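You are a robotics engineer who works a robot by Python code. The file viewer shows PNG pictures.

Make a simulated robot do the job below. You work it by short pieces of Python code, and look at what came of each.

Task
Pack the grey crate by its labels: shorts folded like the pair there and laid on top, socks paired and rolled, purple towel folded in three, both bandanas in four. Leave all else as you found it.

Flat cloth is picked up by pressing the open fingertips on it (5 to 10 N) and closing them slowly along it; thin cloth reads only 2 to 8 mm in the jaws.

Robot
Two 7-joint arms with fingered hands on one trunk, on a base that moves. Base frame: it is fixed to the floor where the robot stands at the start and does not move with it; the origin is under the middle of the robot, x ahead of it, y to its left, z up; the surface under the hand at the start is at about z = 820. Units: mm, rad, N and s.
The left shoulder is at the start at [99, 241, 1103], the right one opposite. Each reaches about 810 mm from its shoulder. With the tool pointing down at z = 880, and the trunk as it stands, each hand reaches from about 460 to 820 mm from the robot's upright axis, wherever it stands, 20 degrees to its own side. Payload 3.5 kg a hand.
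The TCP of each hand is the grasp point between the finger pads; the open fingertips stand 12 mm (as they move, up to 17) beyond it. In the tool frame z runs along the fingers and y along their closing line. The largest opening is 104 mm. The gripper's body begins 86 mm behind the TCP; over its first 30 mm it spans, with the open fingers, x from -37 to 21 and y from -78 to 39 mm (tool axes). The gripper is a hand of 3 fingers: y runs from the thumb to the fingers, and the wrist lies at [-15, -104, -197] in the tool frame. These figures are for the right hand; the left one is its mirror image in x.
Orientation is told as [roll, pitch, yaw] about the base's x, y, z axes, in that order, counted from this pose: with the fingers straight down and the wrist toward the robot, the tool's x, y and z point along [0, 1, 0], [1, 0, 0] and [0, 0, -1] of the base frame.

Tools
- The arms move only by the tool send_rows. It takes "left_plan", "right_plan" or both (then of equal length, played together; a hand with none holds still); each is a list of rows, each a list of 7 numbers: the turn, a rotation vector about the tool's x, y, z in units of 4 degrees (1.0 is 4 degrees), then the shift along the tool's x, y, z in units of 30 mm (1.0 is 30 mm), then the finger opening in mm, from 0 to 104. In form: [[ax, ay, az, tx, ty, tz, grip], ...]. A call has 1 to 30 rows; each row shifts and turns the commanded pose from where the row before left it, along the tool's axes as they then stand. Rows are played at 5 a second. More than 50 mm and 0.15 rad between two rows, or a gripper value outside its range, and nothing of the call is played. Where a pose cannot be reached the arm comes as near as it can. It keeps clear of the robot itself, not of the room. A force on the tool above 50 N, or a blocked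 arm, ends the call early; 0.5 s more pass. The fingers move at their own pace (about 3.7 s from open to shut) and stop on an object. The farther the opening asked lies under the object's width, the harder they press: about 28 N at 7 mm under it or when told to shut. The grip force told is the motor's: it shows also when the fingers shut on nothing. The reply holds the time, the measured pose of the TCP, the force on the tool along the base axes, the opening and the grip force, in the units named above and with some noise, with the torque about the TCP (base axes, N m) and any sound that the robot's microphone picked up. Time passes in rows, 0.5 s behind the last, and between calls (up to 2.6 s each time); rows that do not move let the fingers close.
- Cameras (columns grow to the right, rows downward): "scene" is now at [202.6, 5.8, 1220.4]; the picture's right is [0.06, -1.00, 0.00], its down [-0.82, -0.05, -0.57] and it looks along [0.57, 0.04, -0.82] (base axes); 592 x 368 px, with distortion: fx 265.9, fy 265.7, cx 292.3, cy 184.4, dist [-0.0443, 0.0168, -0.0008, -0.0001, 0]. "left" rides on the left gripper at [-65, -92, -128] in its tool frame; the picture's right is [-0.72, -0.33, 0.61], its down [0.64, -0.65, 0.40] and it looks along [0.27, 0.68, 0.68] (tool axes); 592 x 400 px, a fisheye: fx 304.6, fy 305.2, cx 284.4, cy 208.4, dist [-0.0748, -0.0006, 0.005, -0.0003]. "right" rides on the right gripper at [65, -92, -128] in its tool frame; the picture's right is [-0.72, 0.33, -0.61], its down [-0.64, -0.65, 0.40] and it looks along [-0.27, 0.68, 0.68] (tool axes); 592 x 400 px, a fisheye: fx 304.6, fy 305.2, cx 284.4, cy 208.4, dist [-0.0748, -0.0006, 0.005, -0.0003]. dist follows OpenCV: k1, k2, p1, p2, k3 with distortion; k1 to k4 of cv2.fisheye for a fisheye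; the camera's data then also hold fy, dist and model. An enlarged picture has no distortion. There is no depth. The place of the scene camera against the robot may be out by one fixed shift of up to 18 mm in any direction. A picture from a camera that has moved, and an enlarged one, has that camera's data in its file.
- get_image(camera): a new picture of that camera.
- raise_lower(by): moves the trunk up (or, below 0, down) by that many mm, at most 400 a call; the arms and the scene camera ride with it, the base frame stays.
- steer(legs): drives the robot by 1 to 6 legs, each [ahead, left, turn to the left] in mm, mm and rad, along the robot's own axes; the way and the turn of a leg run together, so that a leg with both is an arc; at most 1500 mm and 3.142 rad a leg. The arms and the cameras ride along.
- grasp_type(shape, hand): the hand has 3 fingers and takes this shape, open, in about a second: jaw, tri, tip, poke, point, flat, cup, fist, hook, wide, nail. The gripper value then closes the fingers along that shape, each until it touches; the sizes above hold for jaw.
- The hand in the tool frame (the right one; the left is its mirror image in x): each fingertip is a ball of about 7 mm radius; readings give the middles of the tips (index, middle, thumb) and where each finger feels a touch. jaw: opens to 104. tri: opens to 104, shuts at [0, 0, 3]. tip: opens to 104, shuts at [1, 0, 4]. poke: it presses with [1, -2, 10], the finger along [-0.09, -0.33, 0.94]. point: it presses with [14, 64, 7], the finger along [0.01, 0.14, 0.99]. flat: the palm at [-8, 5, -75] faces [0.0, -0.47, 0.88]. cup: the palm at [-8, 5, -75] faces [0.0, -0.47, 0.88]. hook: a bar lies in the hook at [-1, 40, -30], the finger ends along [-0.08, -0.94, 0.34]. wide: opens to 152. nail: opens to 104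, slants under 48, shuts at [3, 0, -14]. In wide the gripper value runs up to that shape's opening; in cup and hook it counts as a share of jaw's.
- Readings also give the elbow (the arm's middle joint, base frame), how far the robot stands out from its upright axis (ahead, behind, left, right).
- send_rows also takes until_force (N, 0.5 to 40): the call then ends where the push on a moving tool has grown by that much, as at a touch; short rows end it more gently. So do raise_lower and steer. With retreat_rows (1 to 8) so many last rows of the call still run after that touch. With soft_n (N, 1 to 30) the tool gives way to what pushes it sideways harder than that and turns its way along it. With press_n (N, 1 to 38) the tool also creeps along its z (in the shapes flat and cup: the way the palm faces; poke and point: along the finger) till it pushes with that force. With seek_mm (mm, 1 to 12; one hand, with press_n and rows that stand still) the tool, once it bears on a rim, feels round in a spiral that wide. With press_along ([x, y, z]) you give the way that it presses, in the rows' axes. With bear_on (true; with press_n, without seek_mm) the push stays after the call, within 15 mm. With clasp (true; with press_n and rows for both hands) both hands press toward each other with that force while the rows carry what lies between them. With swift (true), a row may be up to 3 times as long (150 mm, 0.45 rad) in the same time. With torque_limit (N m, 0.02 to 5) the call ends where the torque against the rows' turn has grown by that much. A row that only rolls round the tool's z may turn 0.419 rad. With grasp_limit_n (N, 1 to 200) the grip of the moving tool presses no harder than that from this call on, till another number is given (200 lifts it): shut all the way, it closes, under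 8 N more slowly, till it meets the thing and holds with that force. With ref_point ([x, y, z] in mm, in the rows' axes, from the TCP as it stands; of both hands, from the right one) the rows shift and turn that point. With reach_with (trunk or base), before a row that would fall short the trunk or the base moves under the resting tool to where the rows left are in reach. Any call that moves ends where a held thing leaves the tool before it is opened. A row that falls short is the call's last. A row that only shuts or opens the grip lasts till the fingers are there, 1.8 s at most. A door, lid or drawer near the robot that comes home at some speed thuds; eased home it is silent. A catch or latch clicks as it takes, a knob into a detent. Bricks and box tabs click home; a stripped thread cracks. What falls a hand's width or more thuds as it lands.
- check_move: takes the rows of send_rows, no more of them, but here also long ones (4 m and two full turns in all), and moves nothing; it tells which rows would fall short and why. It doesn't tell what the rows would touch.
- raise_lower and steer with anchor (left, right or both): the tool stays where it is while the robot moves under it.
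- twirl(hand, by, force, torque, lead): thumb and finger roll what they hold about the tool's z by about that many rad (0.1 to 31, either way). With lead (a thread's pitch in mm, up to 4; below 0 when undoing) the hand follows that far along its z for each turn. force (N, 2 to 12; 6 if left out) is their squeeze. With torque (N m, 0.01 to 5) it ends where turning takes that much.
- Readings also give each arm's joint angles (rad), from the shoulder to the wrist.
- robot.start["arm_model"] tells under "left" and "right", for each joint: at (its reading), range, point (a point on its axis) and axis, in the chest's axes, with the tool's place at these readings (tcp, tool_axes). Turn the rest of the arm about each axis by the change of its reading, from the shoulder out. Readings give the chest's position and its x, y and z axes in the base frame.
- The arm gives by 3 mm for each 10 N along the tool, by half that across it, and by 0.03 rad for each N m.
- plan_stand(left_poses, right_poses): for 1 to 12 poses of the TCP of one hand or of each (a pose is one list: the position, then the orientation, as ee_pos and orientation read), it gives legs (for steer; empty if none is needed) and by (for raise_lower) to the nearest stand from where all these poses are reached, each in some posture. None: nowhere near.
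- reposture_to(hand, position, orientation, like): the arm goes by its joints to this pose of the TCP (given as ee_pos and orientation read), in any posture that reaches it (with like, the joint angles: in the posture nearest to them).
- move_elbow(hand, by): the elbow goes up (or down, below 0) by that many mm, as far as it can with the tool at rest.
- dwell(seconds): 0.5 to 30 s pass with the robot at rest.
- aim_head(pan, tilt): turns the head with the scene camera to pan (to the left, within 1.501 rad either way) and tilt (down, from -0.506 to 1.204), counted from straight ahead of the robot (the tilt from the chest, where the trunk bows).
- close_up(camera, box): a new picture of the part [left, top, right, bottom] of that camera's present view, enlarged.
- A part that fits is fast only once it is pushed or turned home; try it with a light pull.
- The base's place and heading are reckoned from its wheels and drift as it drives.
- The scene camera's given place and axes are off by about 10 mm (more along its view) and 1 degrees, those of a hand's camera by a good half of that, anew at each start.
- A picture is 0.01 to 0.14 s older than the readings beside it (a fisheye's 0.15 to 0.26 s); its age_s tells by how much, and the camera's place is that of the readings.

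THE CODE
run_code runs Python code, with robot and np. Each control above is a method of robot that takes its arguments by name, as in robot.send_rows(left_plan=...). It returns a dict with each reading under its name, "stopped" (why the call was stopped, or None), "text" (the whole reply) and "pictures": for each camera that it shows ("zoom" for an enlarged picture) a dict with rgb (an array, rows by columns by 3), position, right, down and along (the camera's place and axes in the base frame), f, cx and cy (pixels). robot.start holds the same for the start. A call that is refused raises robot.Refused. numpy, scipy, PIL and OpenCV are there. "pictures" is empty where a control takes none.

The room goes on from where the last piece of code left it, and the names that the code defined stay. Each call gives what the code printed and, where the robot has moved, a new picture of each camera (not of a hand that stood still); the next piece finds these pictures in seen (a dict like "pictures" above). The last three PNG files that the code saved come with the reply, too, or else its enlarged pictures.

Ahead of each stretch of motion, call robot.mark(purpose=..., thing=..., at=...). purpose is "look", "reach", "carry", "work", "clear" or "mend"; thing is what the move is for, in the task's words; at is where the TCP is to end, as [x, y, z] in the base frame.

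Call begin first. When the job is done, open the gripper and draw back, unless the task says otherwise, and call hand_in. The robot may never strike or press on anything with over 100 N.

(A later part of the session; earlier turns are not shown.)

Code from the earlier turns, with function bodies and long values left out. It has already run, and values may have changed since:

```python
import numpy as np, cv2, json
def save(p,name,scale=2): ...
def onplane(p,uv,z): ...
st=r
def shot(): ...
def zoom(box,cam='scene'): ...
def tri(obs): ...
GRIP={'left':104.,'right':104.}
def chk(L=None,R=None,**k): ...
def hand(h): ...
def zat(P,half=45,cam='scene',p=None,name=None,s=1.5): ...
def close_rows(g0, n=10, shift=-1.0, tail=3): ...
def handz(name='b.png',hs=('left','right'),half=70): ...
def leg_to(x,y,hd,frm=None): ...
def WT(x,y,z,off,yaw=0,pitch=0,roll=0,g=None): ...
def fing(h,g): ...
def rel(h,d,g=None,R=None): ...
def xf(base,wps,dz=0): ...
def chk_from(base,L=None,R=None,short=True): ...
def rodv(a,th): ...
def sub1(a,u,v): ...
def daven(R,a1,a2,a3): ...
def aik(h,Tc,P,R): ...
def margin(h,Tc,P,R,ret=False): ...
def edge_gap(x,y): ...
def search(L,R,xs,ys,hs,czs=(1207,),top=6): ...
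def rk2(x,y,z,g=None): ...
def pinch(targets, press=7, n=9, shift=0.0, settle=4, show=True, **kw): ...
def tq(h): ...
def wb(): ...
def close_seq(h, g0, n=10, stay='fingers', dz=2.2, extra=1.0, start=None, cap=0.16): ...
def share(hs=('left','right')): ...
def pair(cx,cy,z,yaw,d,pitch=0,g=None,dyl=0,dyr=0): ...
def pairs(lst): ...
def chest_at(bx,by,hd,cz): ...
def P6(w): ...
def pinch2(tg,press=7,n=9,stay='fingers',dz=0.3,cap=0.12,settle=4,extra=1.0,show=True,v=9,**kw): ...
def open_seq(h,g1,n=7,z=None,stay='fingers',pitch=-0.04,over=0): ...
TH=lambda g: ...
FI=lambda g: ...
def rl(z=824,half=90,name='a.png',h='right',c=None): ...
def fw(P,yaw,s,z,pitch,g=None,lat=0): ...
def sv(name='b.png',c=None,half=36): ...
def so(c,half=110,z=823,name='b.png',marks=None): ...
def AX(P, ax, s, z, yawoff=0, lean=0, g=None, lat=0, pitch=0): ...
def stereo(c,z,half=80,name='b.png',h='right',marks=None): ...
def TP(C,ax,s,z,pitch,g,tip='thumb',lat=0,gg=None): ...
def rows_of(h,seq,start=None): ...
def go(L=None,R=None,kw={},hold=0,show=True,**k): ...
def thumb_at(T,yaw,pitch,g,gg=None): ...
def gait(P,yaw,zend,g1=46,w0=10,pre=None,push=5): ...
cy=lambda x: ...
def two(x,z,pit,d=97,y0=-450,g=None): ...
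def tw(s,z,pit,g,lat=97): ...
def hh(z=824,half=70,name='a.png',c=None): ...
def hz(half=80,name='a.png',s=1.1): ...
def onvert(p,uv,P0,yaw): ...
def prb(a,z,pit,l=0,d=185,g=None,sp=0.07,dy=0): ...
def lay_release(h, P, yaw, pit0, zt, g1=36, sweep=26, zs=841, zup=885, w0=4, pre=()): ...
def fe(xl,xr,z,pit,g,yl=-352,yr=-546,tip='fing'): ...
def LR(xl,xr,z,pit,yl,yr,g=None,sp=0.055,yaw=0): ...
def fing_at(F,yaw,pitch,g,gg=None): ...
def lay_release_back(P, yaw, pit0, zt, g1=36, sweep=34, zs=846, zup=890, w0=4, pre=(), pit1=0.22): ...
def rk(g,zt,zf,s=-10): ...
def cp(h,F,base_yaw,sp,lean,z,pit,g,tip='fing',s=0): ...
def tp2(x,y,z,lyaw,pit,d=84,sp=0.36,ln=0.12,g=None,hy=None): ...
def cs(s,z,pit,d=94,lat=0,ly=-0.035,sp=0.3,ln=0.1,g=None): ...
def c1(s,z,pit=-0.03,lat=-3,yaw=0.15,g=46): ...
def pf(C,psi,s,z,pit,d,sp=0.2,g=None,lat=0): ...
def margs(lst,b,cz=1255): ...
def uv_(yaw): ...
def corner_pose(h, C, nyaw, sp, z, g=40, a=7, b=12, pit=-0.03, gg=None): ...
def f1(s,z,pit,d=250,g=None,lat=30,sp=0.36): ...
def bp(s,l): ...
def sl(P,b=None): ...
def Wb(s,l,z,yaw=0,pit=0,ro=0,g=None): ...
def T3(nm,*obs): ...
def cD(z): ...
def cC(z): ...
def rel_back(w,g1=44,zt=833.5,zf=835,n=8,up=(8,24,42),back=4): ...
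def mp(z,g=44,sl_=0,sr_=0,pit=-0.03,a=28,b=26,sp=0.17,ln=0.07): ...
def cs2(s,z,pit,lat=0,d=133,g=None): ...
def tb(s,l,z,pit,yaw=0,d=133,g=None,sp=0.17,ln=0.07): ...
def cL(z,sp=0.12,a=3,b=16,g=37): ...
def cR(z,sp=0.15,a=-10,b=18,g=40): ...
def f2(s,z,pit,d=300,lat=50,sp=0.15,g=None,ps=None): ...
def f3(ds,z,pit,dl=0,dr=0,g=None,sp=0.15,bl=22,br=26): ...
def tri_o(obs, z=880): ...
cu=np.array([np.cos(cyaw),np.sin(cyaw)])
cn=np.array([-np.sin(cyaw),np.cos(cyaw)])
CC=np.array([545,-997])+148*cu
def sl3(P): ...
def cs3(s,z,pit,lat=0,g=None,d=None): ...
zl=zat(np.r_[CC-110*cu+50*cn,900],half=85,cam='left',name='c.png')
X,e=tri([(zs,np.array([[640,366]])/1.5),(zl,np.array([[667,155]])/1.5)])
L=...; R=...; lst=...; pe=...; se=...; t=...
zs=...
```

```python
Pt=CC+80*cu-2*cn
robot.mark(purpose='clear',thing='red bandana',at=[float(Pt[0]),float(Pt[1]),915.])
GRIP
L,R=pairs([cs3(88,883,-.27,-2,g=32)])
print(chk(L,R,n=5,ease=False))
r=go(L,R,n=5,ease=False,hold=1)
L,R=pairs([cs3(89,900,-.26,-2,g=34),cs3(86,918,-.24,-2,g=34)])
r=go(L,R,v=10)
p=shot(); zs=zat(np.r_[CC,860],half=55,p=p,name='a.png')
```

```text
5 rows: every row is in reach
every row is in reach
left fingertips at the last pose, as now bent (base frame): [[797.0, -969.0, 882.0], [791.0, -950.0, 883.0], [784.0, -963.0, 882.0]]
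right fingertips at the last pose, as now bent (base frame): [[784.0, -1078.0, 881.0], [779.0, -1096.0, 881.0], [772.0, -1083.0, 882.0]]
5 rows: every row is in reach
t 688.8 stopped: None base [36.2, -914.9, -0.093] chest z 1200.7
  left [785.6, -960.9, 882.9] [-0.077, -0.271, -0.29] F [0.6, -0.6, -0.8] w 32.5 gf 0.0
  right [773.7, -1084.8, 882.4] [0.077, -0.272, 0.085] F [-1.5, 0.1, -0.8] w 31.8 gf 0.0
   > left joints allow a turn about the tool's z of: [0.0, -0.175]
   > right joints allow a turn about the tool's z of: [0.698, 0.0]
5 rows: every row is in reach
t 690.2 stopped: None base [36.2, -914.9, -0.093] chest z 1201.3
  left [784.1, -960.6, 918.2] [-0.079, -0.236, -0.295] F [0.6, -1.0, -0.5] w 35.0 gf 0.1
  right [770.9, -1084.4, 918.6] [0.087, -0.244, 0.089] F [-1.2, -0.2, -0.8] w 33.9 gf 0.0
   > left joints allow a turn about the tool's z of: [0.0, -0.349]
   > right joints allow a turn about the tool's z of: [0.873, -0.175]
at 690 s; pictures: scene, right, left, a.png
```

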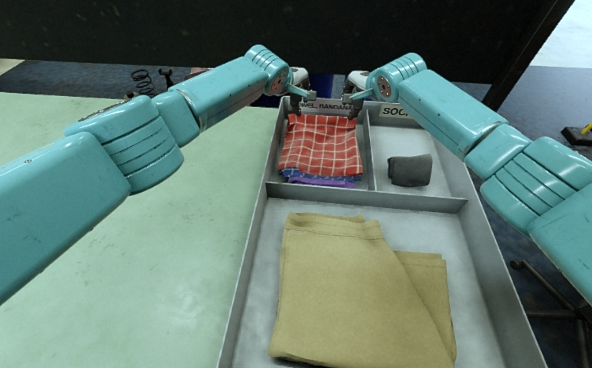

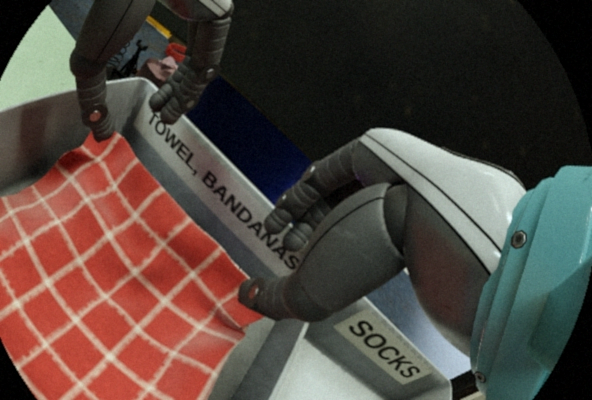

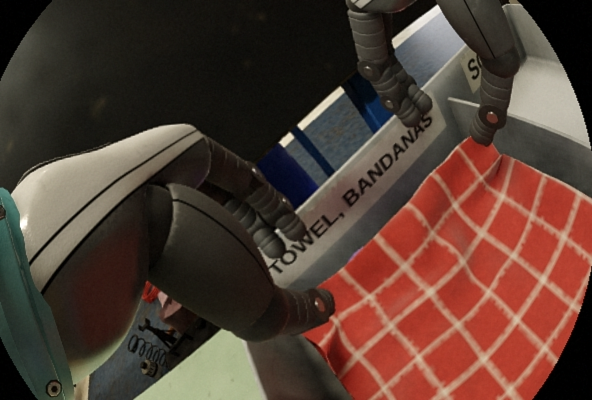

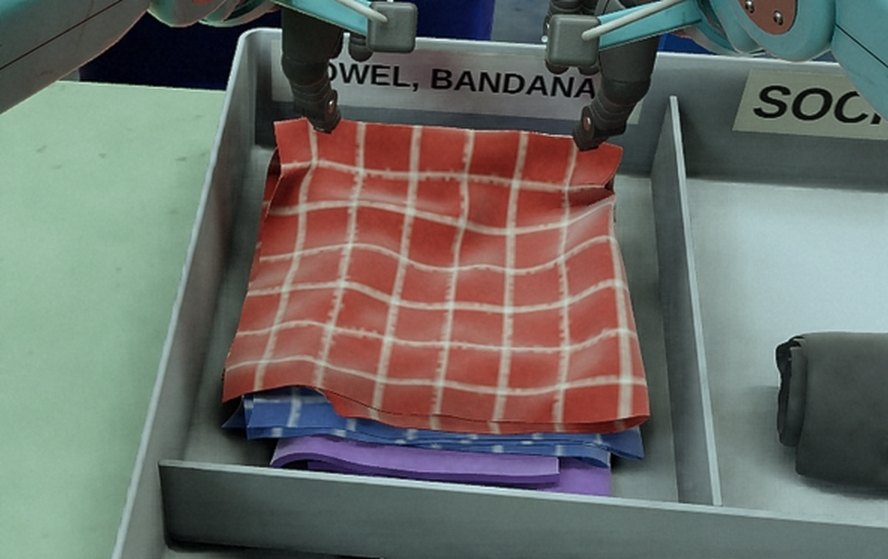

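```python
zl=zat(np.r_[CC+90*cu-50*cn,875],half=70,cam='left',name='a.png'); zr=zat(np.r_[CC+90*cu+50*cn,875],half=70,cam='right',name='b.png')
zs2=zat(np.r_[CC+80*cu,870],half=34,p=p,name='c.png')
```

```text
at 690 s; pictures: a.png, b.png, c.png
```

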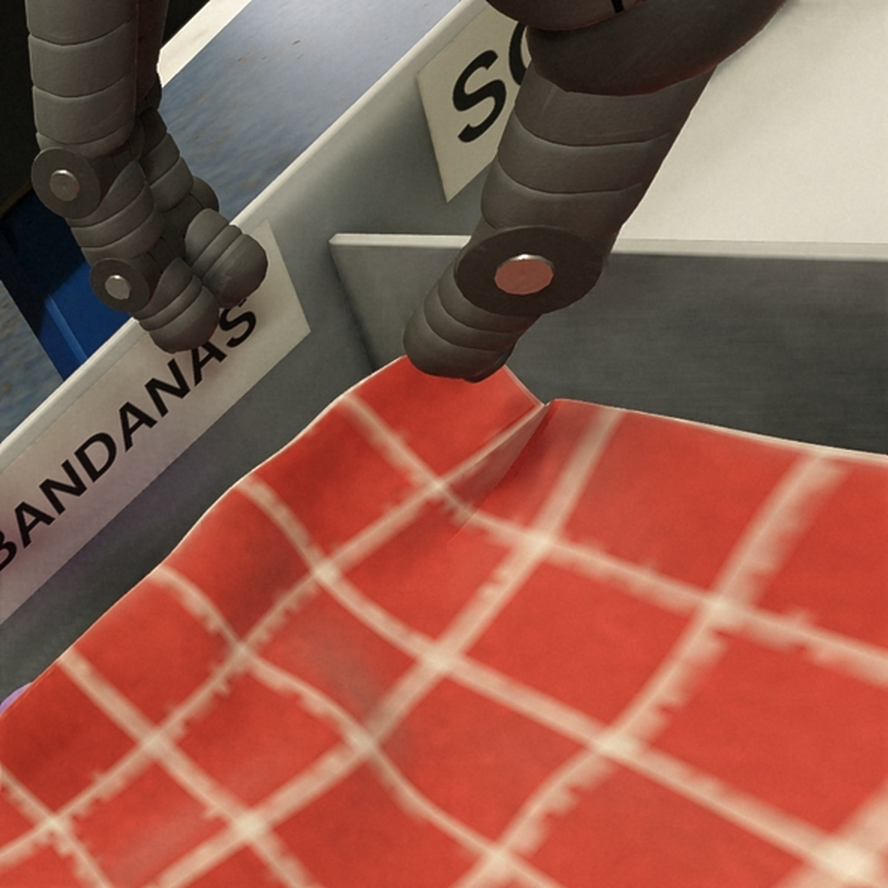

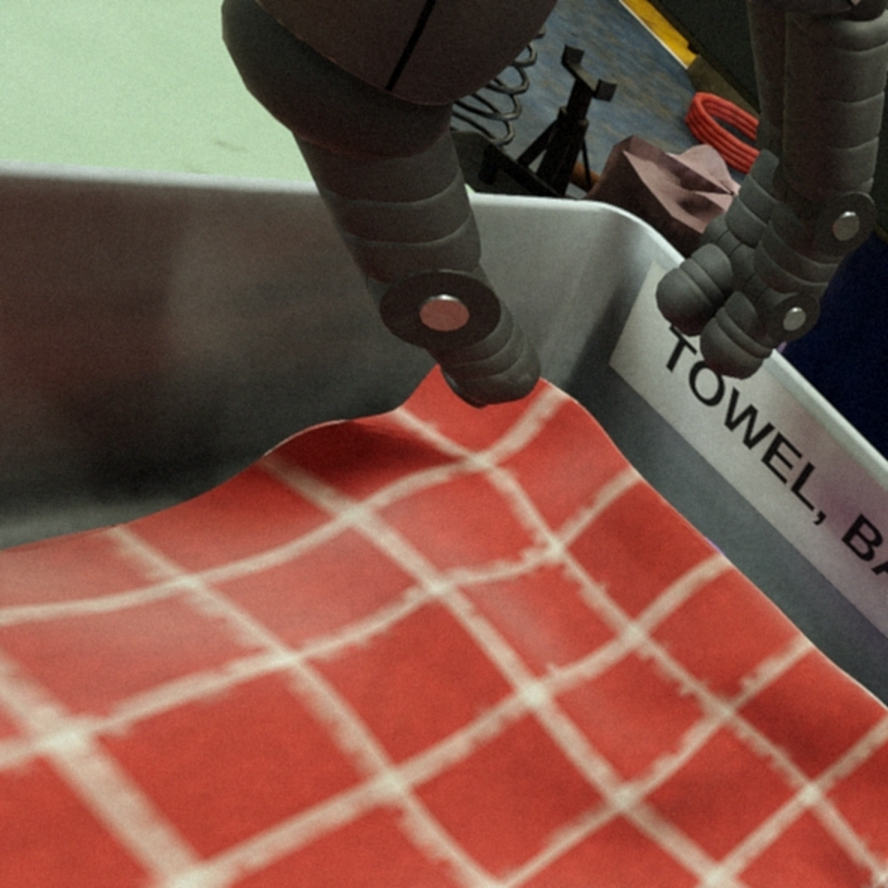

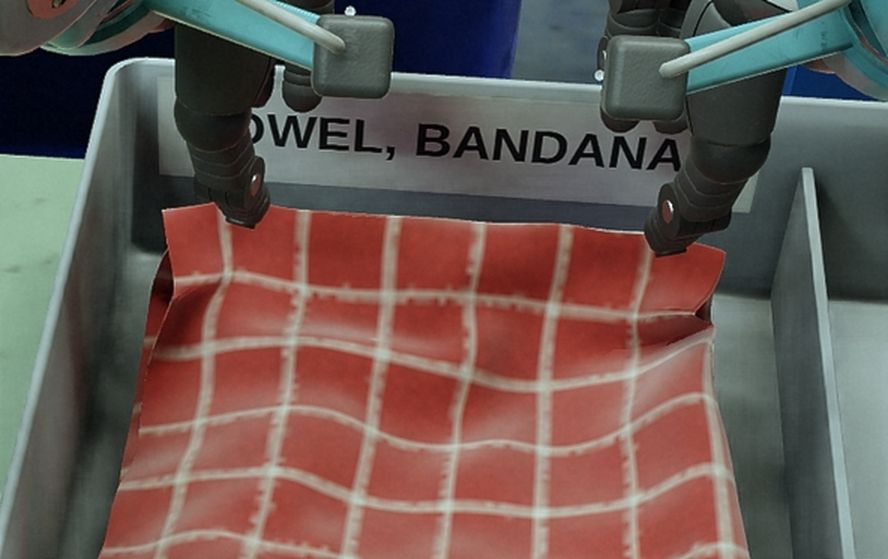

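```python
S={'e6':(648,240),'e5':(566,226),'e4':(480,223),'e3':(394,217),'e2':(303,210),'e1':(221,205),'a1':(228,276),'a2':(299,290),'a3':(385,298),'a4':(472,299),'a5':(555,306),'a6':(638,317),'b6':(634,367),'b5':(546,388),'b4':(466,377),'b3':(380,352),'b2':(290,345),'b1':(208,348)}
Lc={'e6':(343,398),'e5':(243,482),'e4':(158,572),'e3':(65,655),'a6':(440,487),'a5':(322,570),'a4':(242,650),'a3':(152,742),'b6':(537,540),'b5':(437,660),'b4':(368,742),'b3':(250,830)}
Rc={'e1':(557,392),'e2':(636,474),'e3':(722,560),'e4':(808,642),'a1':(482,462),'a2':(556,550),'a3':(635,635),'a4':(725,710),'a5':(810,793),'b1':(353,515),'b2':(437,588),'b3':(535,693),'b4':(625,797)}
for k in sorted(S):
    obs=[(zs2,np.array([S[k]])/1.5)]
    if k in Lc: obs.append((zl,np.array([Lc[k]])/1.5))
    if k in Rc: obs.append((zr,np.array([Rc[k]])/1.5))
    X,e=tri(obs); print(k,sl3(X),e)
```

```text
a1 [ 81.7  72.2 866.6] [0.7, 0.7]
a2 [ 83.5  47.9 860.5] [0.0, 0.0]
a3 [ 74.8  17.3 866.4] [1.5, 1.7, 1.5]
a4 [ 73.5 -10.9 870. ] [1.3, 1.3, 1.8]
a5 [ 77.7 -38.4 865.2] [0.6, 0.8, 1.0]
a6 [ 69.  -64.5 869.2] [0.1, 0.1]
b1 [ 58.8  76.6 853.5] [0.1, 0.1]
b2 [ 55.2  49.2 860.2] [0.4, 0.4]
b3 [ 48.2  17.6 864.7] [1.6, 2.2, 2.1]
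b4 [ 48.  -11.1 858.3] [1.8, 2.1, 2.5]
b5 [ 52.7 -36.9 850.7] [0.4, 0.4]
b6 [ 50.6 -63.5 863.2] [0.1, 0.1]
e1 [100.7  76.4 881.4] [0.7, 0.7]
e2 [ 99.8  48.4 881.3] [0.2, 0.2]
e3 [ 93.2  16.6 885.5] [1.2, 1.3, 1.2]
e4 [ 91.9 -11.9 886.2] [1.3, 1.4, 1.7]
e5 [ 89.5 -38.8 888.7] [0.4, 0.4]
e6 [ 87.2 -66.  887.8] [1.2, 1.2]
at 690 s; pictures: none, as the robot has not moved
```

```python
l_a=[cs3(76,914,-.24,-3,g=14),cs3(66,897,-.25,-3,g=0)]
l_b=[cs3(76,882,-.26,-3,g=0),cs3(83,869,-.27,-2,g=0),cs3(85,862,-.28,-2,g=0)]
L,R=pairs(l_a+l_b); t=chk(L,R,v=8)
if 'every' in t:
    Pt=CC+85*cu-2*cn
    robot.mark(purpose='work',thing='red bandana',at=[float(Pt[0]),float(Pt[1]),862.])
    L,R=pairs(l_a); r=go(L,R,n=7,ease=False)
    L,R=pairs(l_b); r=go(L,R,kw=dict(until_force=6),v=7)
    print(sl3(np.array(st['left_ee_pos'])),sl3(np.array(st['right_ee_pos'])))
    p=shot(); zs=zat(np.r_[CC,860],half=55,p=p,name='a.png')
```

```text
10 rows: every row is in reach
7 rows: every row is in reach
t 692.1 stopped: None base [36.2, -914.9, -0.093] chest z 1200.2
  left [764.1, -959.3, 897.4] [-0.084, -0.248, -0.292] F [0.4, -0.5, -0.2] w 0.0 gf 7.4
  right [751.3, -1084.3, 897.2] [0.077, -0.244, 0.091] F [-1.2, -0.2, -0.1] w 0.0 gf 12.5
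   > left joints allow a turn about the tool's z of: [0.175, -0.698]
   > right joints allow a turn about the tool's z of: [1.047, -0.175]
7 rows: every row is in reach
t 694.5 stopped: None base [36.2, -914.9, -0.093] chest z 1200.1
  left [781.5, -960.5, 861.9] [-0.077, -0.277, -0.288] F [0.8, -0.7, -0.2] w 0.0 gf 27.6
  right [769.9, -1084.6, 861.8] [0.075, -0.277, 0.091] F [-1.6, -0.1, 0.2] w 0.0 gf 28.2
   > left joints allow a turn about the tool's z of: [0.0, -0.175]
   > right joints allow a turn about the tool's z of: [0.698, 0.0]
[ 83.6  60.2 861.9] [ 84.6 -64.5 861.8]
at 695 s; pictures: scene, right, left, a.png
```

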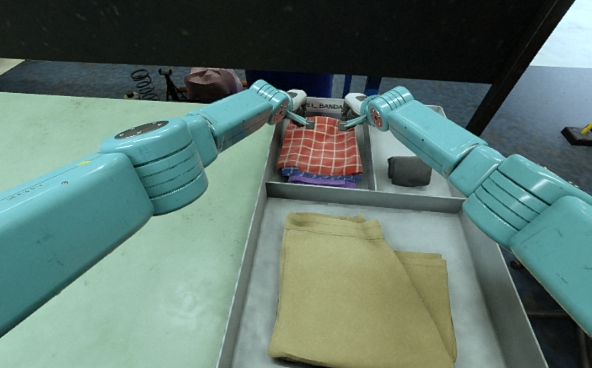

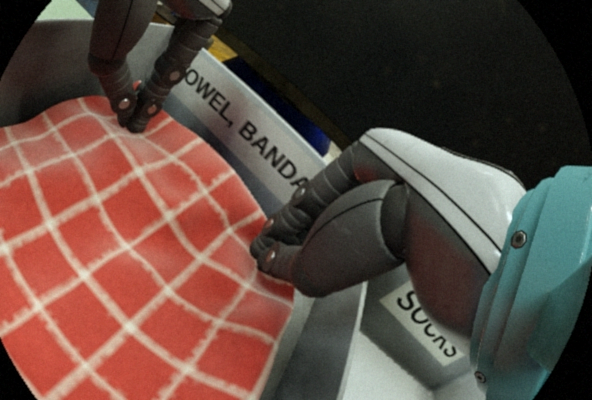

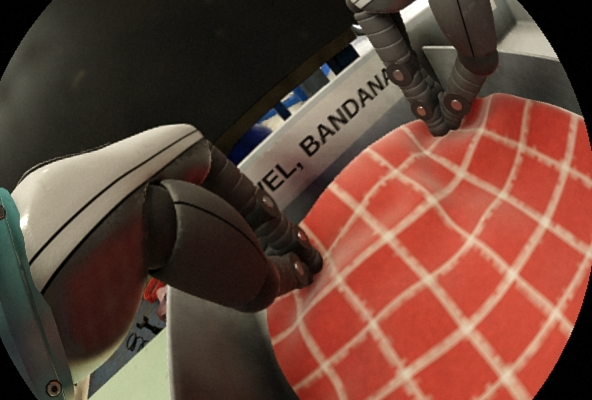

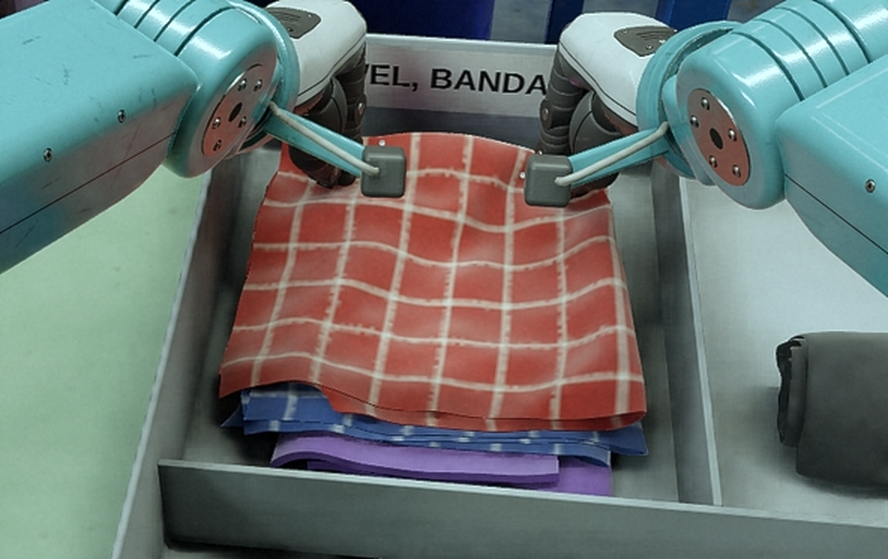

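```python
Pt=CC+70*cu-2*cn
robot.mark(purpose='clear',thing='red bandana',at=[float(Pt[0]),float(Pt[1]),935.])
L,R=pairs([cs3(84,885,-.27,-2,g=0),cs3(72,935,-.22,-2,g=0)]); r=go(L,R,v=14)
p=shot()
zl=zat(np.r_[CC+80*cu-20*cn,865],half=85,cam='left',name='a.png'); zr=zat(np.r_[CC+80*cu+20*cn,865],half=85,cam='right',name='b.png')
zs2=zat(np.r_[CC+60*cu,865],half=36,p=p,name='c.png')
```

```text
7 rows: every row is in reach
t 697.2 stopped: None base [36.2, -914.9, -0.093] chest z 1200.4
  left [770.9, -959.4, 935.5] [-0.079, -0.225, -0.293] F [1.6, -0.7, -0.9] w 0.0 gf 3.5
  right [758.0, -1083.1, 935.4] [0.087, -0.225, 0.086] F [-1.3, -0.5, -0.4] w 0.0 gf 11.8
   > left joints allow a turn about the tool's z of: [0.175, -0.698]
   > right joints allow a turn about the tool's z of: [0.873, -0.349]
at 697 s; pictures: scene, right, left, a.png, b.png, c.png
```

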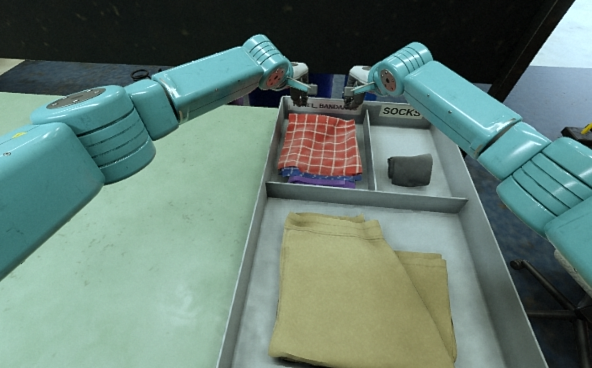

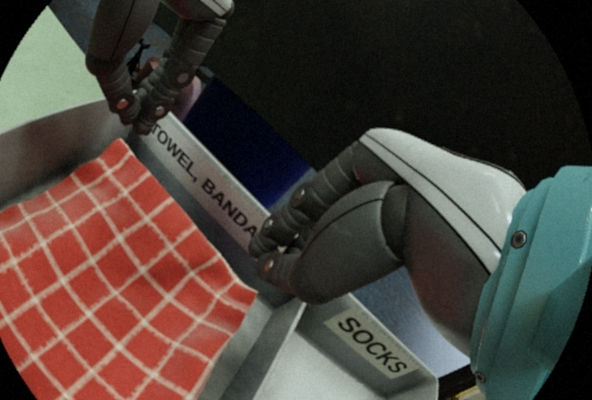

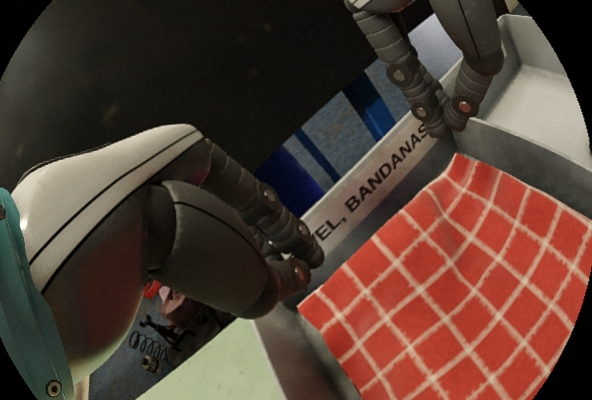

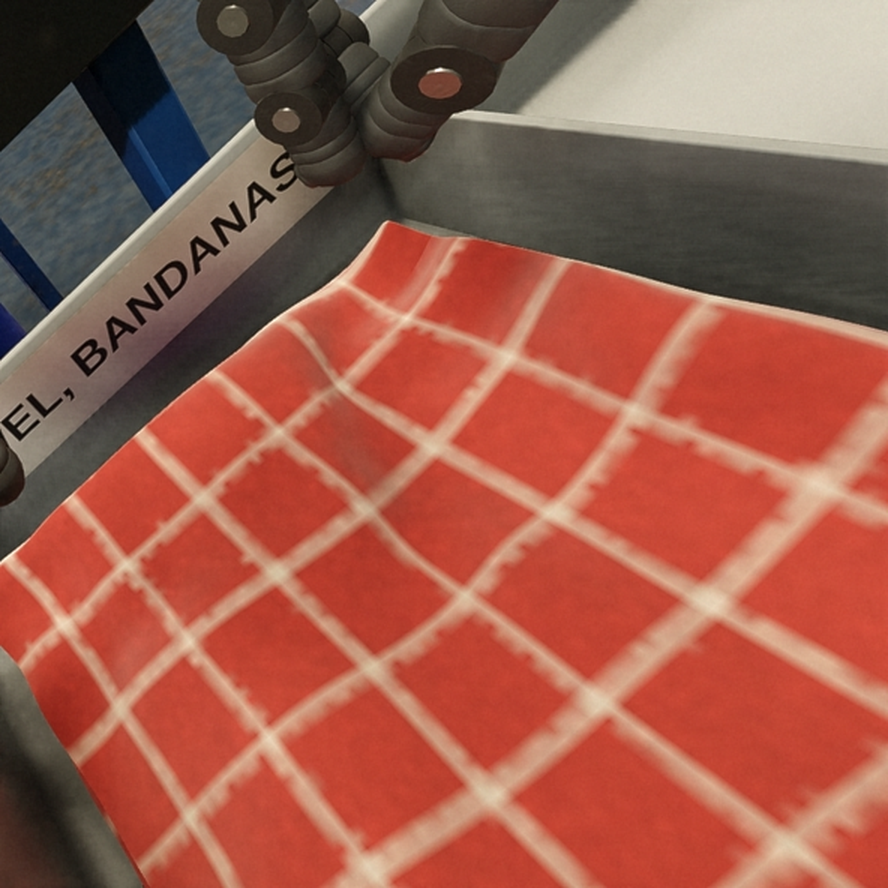

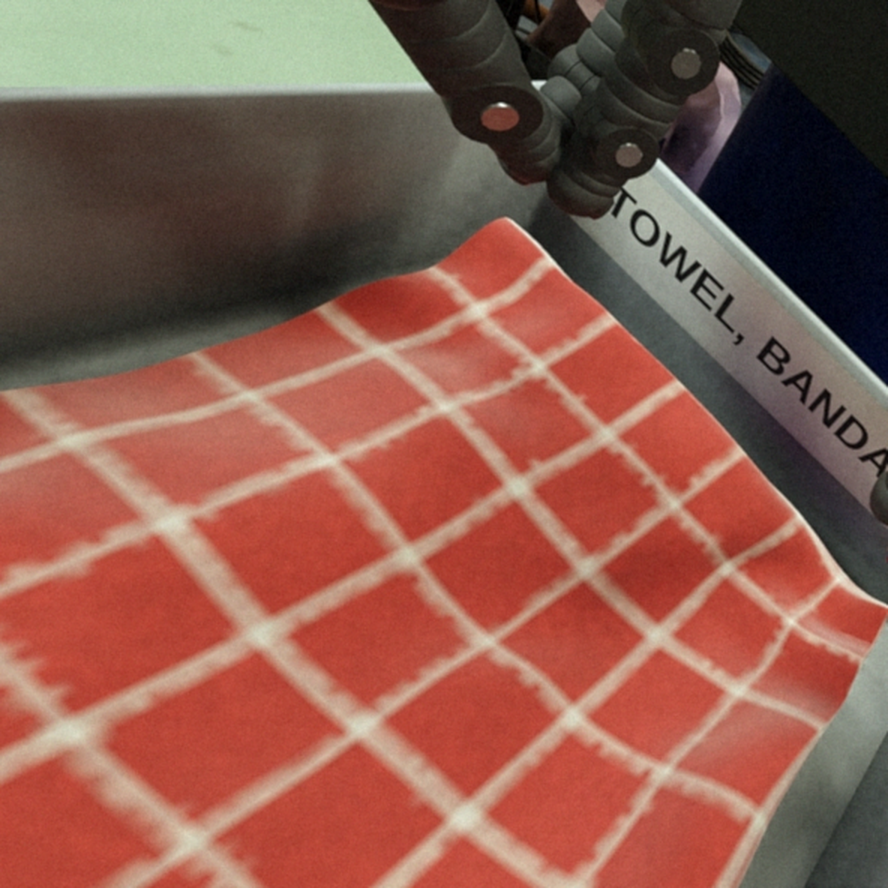

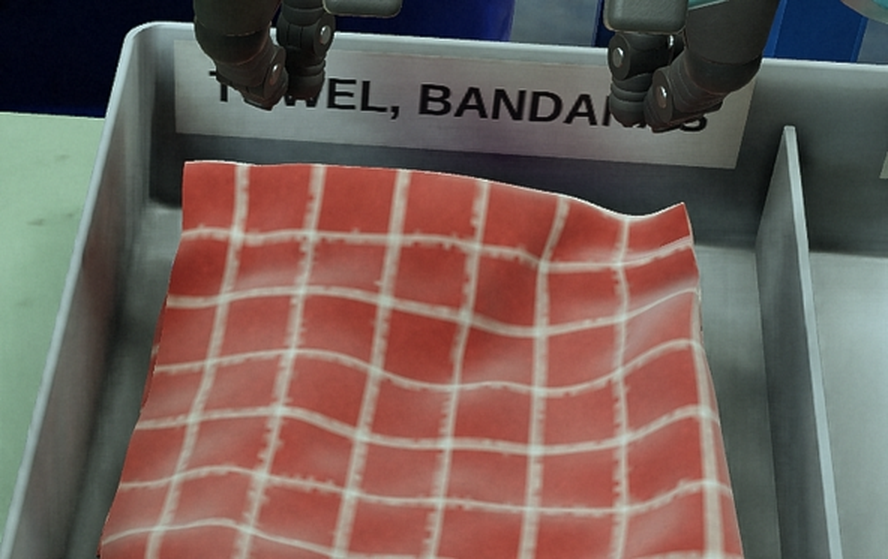

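```python
S={'e0':(185,162),'e7':(684,203),'e6':(627,217),'e5':(566,197),'e4':(485,181),'e3':(404,171),'e2':(320,166),'e1':(243,165),'a1':(237,236),'a2':(311,238),'a3':(393,240),'a4':(474,246),'a5':(544,264),'a6':(620,265),'b6':(623,319),'b5':(541,331),'b4':(465,316),'b3':(385,299),'b2':(301,291),'b1':(226,299)}
Lc={'e7':(388,221),'e6':(338,282),'e5':(281,319),'e4':(215,371),'e3':(139,432),'e2':(70,496),'e1':(5,557),'a6':(408,318),'a5':(341,386),'a4':(281,433),'a3':(205,497),'a2':(128,566),'a1':(65,625),'b6':(510,355),'b5':(436,446),'b4':(368,509),'b3':(278,570),'b2':(189,642),'b1':(122,707)}
Rc={'e0':(507,218),'e1':(549,260),'e2':(615,318),'e3':(679,382),'e4':(745,453),'e5':(800,518),'e6':(841,577),'a1':(477,311),'a2':(540,365),'a3':(608,433),'a4':(677,504),'a5':(729,568),'a6':(791,621),'b1':(380,350),'b2':(448,406),'b3':(517,487),'b4':(587,568),'b5':(657,635),'b6':(739,691)}
for k in sorted(S):
    obs=[(zs2,np.array([S[k]])/1.5)]
    if k in Lc: obs.append((zl,np.array([Lc[k]])/1.5))
    if k in Rc: obs.append((zr,np.array([Rc[k]])/1.5))
    X,e=tri(obs); print(k,sl3(X),e)
```

```text
a1 [ 88.2  73.5 856.8] [0.7, 1.8, 1.4]
a2 [ 85.5  46.5 860.8] [0.7, 2.0, 2.1]
a3 [ 80.9  16.2 865.8] [1.7, 2.0, 1.9]
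a4 [ 78.9 -12.7 866.5] [2.0, 1.9, 2.2]
a5 [ 82.3 -37.5 857.8] [1.1, 1.3, 1.6]
a6 [ 80.6 -63.4 861.6] [0.9, 1.0, 1.5]
b1 [ 60.5  74.7 850.7] [0.7, 2.0, 1.8]
b2 [ 56.5  47.6 859.4] [1.1, 2.2, 1.9]
b3 [ 52.1  17.7 862.1] [1.5, 1.5, 1.3]
b4 [ 50.4 -10.4 858.6] [1.5, 1.7, 1.8]
b5 [ 54.2 -36.9 851.3] [0.9, 1.4, 1.7]
b6 [ 53.2 -64.1 860.2] [1.2, 1.1, 1.6]
e0 [116.2  95.8 867.8] [0.1, 0.1]
e1 [111.1  74.  871.5] [0.1, 0.9, 0.8]
e2 [109.   44.9 874.4] [1.0, 1.7, 1.4]
e3 [104.9  14.9 877.8] [1.0, 1.3, 1.4]
e4 [103.2 -15.1 876.7] [1.9, 1.6, 1.9]
e5 [105.5 -43.3 870.4] [0.5, 1.2, 1.5]
e6 [107.8 -67.  861.6] [1.1, 0.8, 1.4]
e7 [ 98.4 -83.5 875.6] [0.1, 0.1]
at 697 s; pictures: none, as the robot has not moved
```

```python
L=[cs3(20,1000,-.12,0,g=30,d=170)[0],Wb(480,230,1070,-0.1,0,0,70)]
R=[cs3(20,1000,-.12,0,g=30,d=170)[1],Wb(480,-230,1070,0.1,0,0,70)]
t=chk(L,R,v=30)
if 'every' in t:
    robot.mark(purpose='clear',thing='grey crate',at=[float(v) for v in L[-1][0]])
    r=go(L,R,v=30,hold=2)
    p=shot(); save(p,'a.png',2)
    zs=zat(np.r_[CC-60*cn,860],half=66,p=p,name='b.png')
    zs3=zoom([220,195,500,368]); save(zs3,'c.png',1.5)
```

```text
14 rows: every row is in reach
14 rows: every row is in reach
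t 700.5 stopped: None base [36.2, -915.0, -0.093] chest z 1200.1
  left [535.5, -730.2, 1069.4] [-0.003, 0.002, -0.194] F [0.6, -0.9, -0.9] w 70.7 gf 0.0
  right [492.0, -1188.0, 1069.7] [0.0, -0.002, 0.009] F [0.1, -0.7, 0.0] w 70.0 gf 0.0
   > left joints allow a turn about the tool's z of: [3.665, -2.443]
   > right joints allow a turn about the tool's z of: [2.443, -3.665]
at 701 s; pictures: scene, right, left, a.png, b.png, c.png
```

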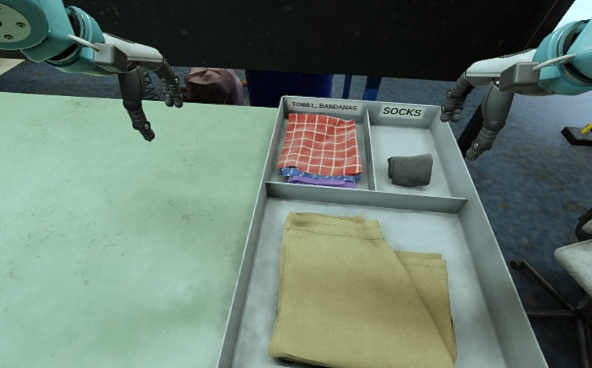

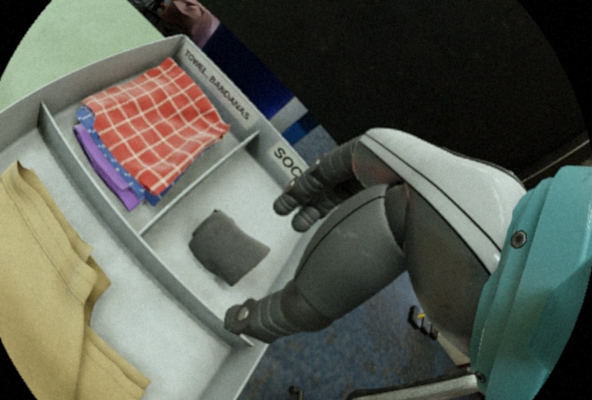

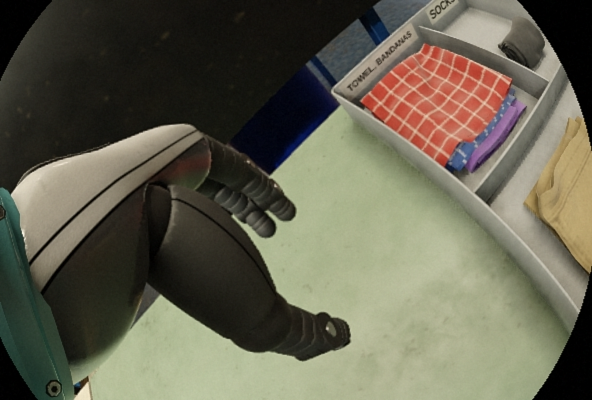

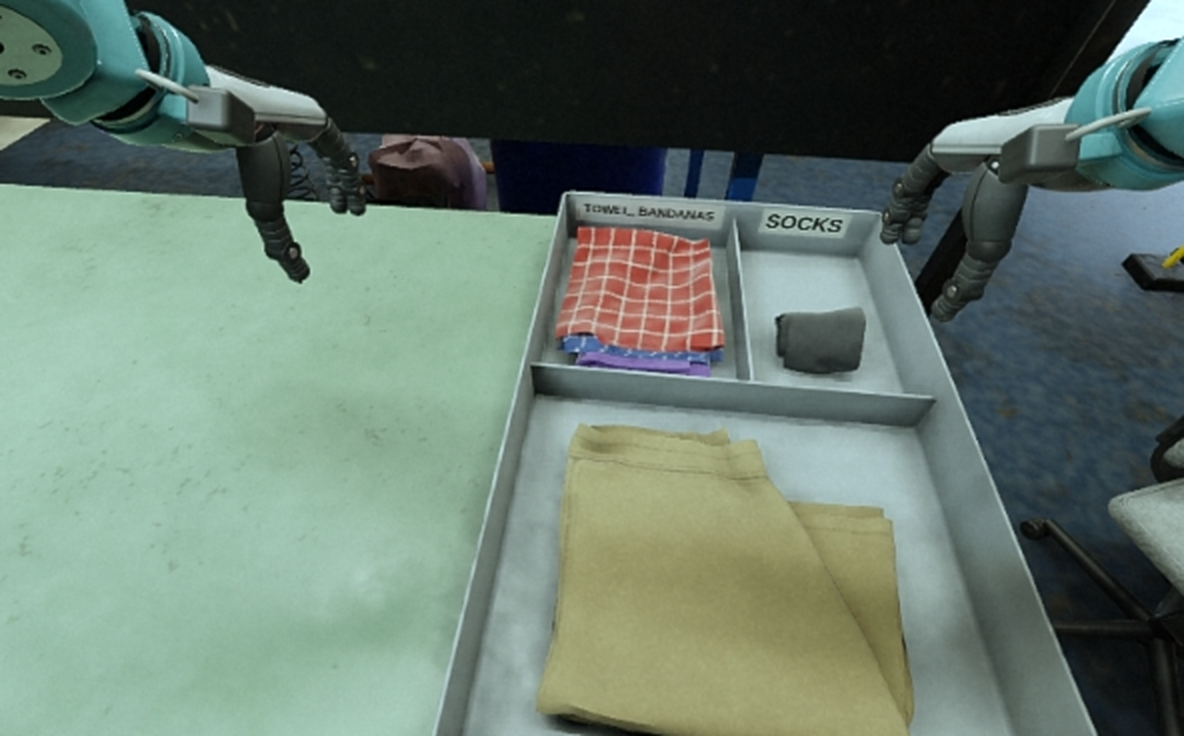

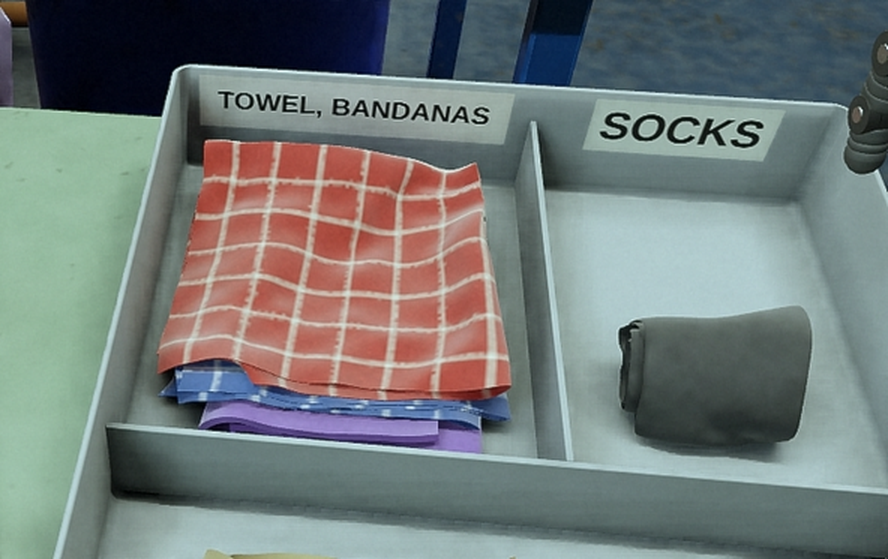

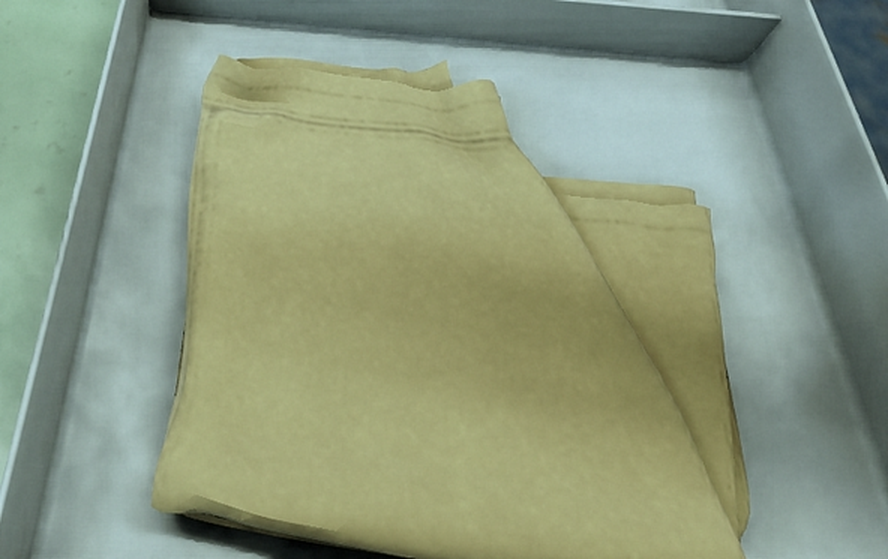

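```python
zl=zat(np.r_[CC,850],half=75,cam='left',name='a.png'); zr=zat(np.r_[CC-70*cn,850],half=105,cam='right',name='b.png')
for nm,uv,zz in [('near L',(158,371),853),('near R',(511,392),853),('far L',(205,141),868),('far R',(477,163),875)]:
    print(nm,sl3(onplane(zs,np.array([uv])/1.5,zz)[0]))
```

```text
near L [-83.1 102.  853. ]
near R [-79.8 -98.6 853. ]
far L [115.5  95.9 868. ]
far R [ 99.4 -84.2 875. ]
at 701 s; pictures: a.png, b.png
```

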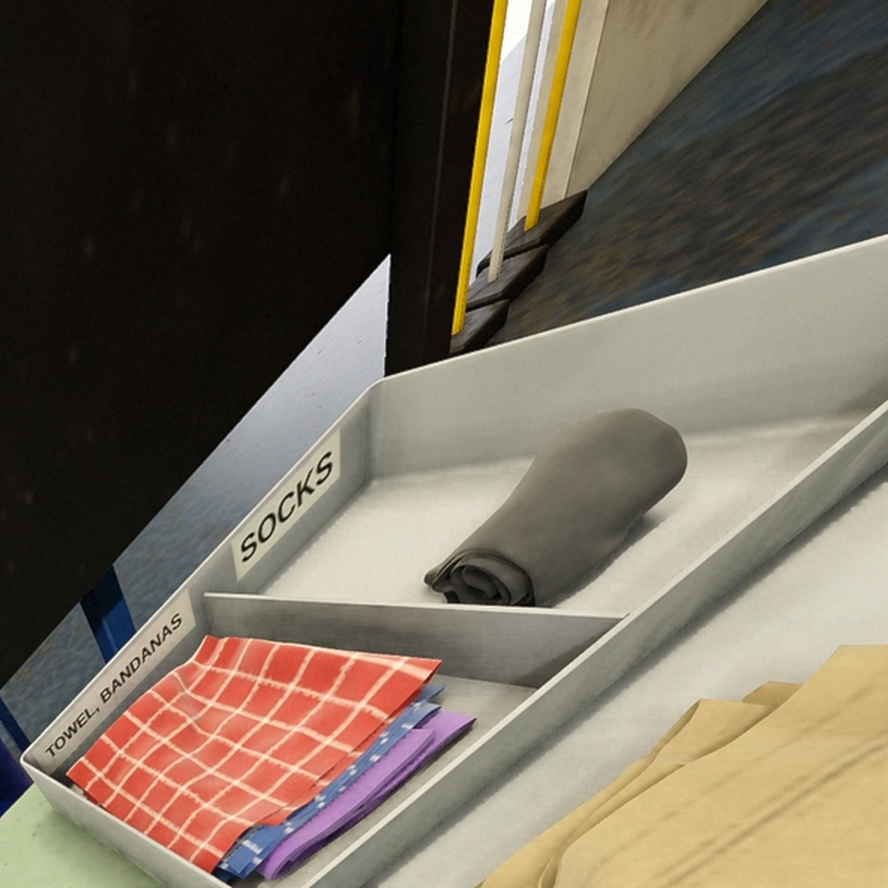

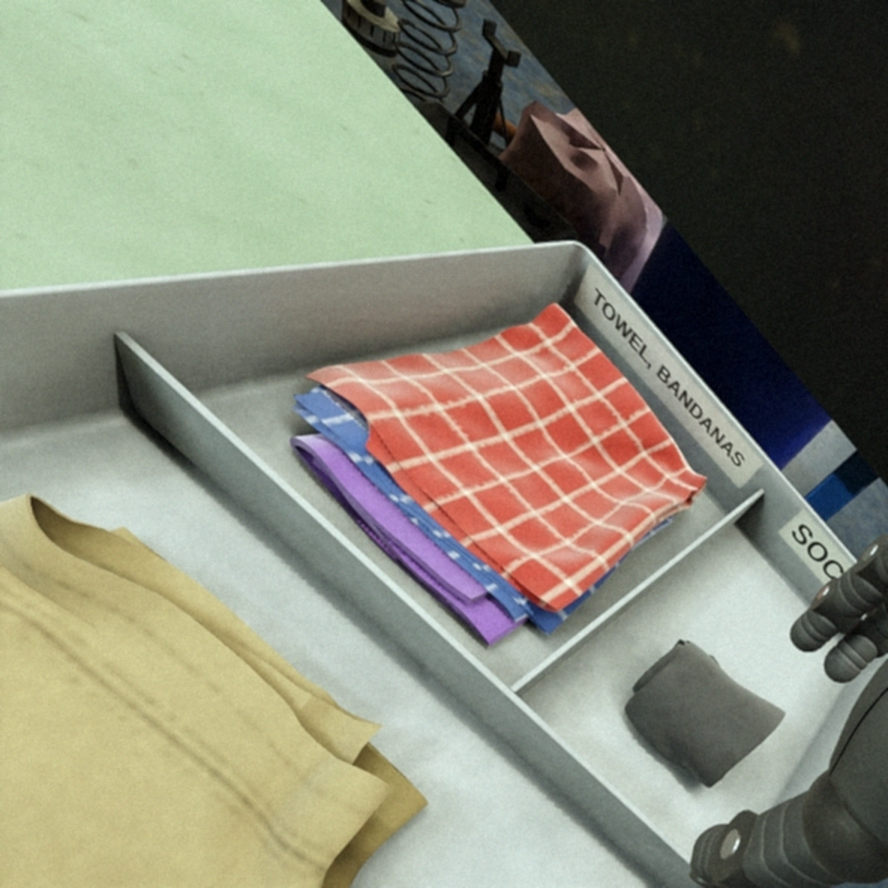

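Request:
hand_in()

```text
Handed in.
```

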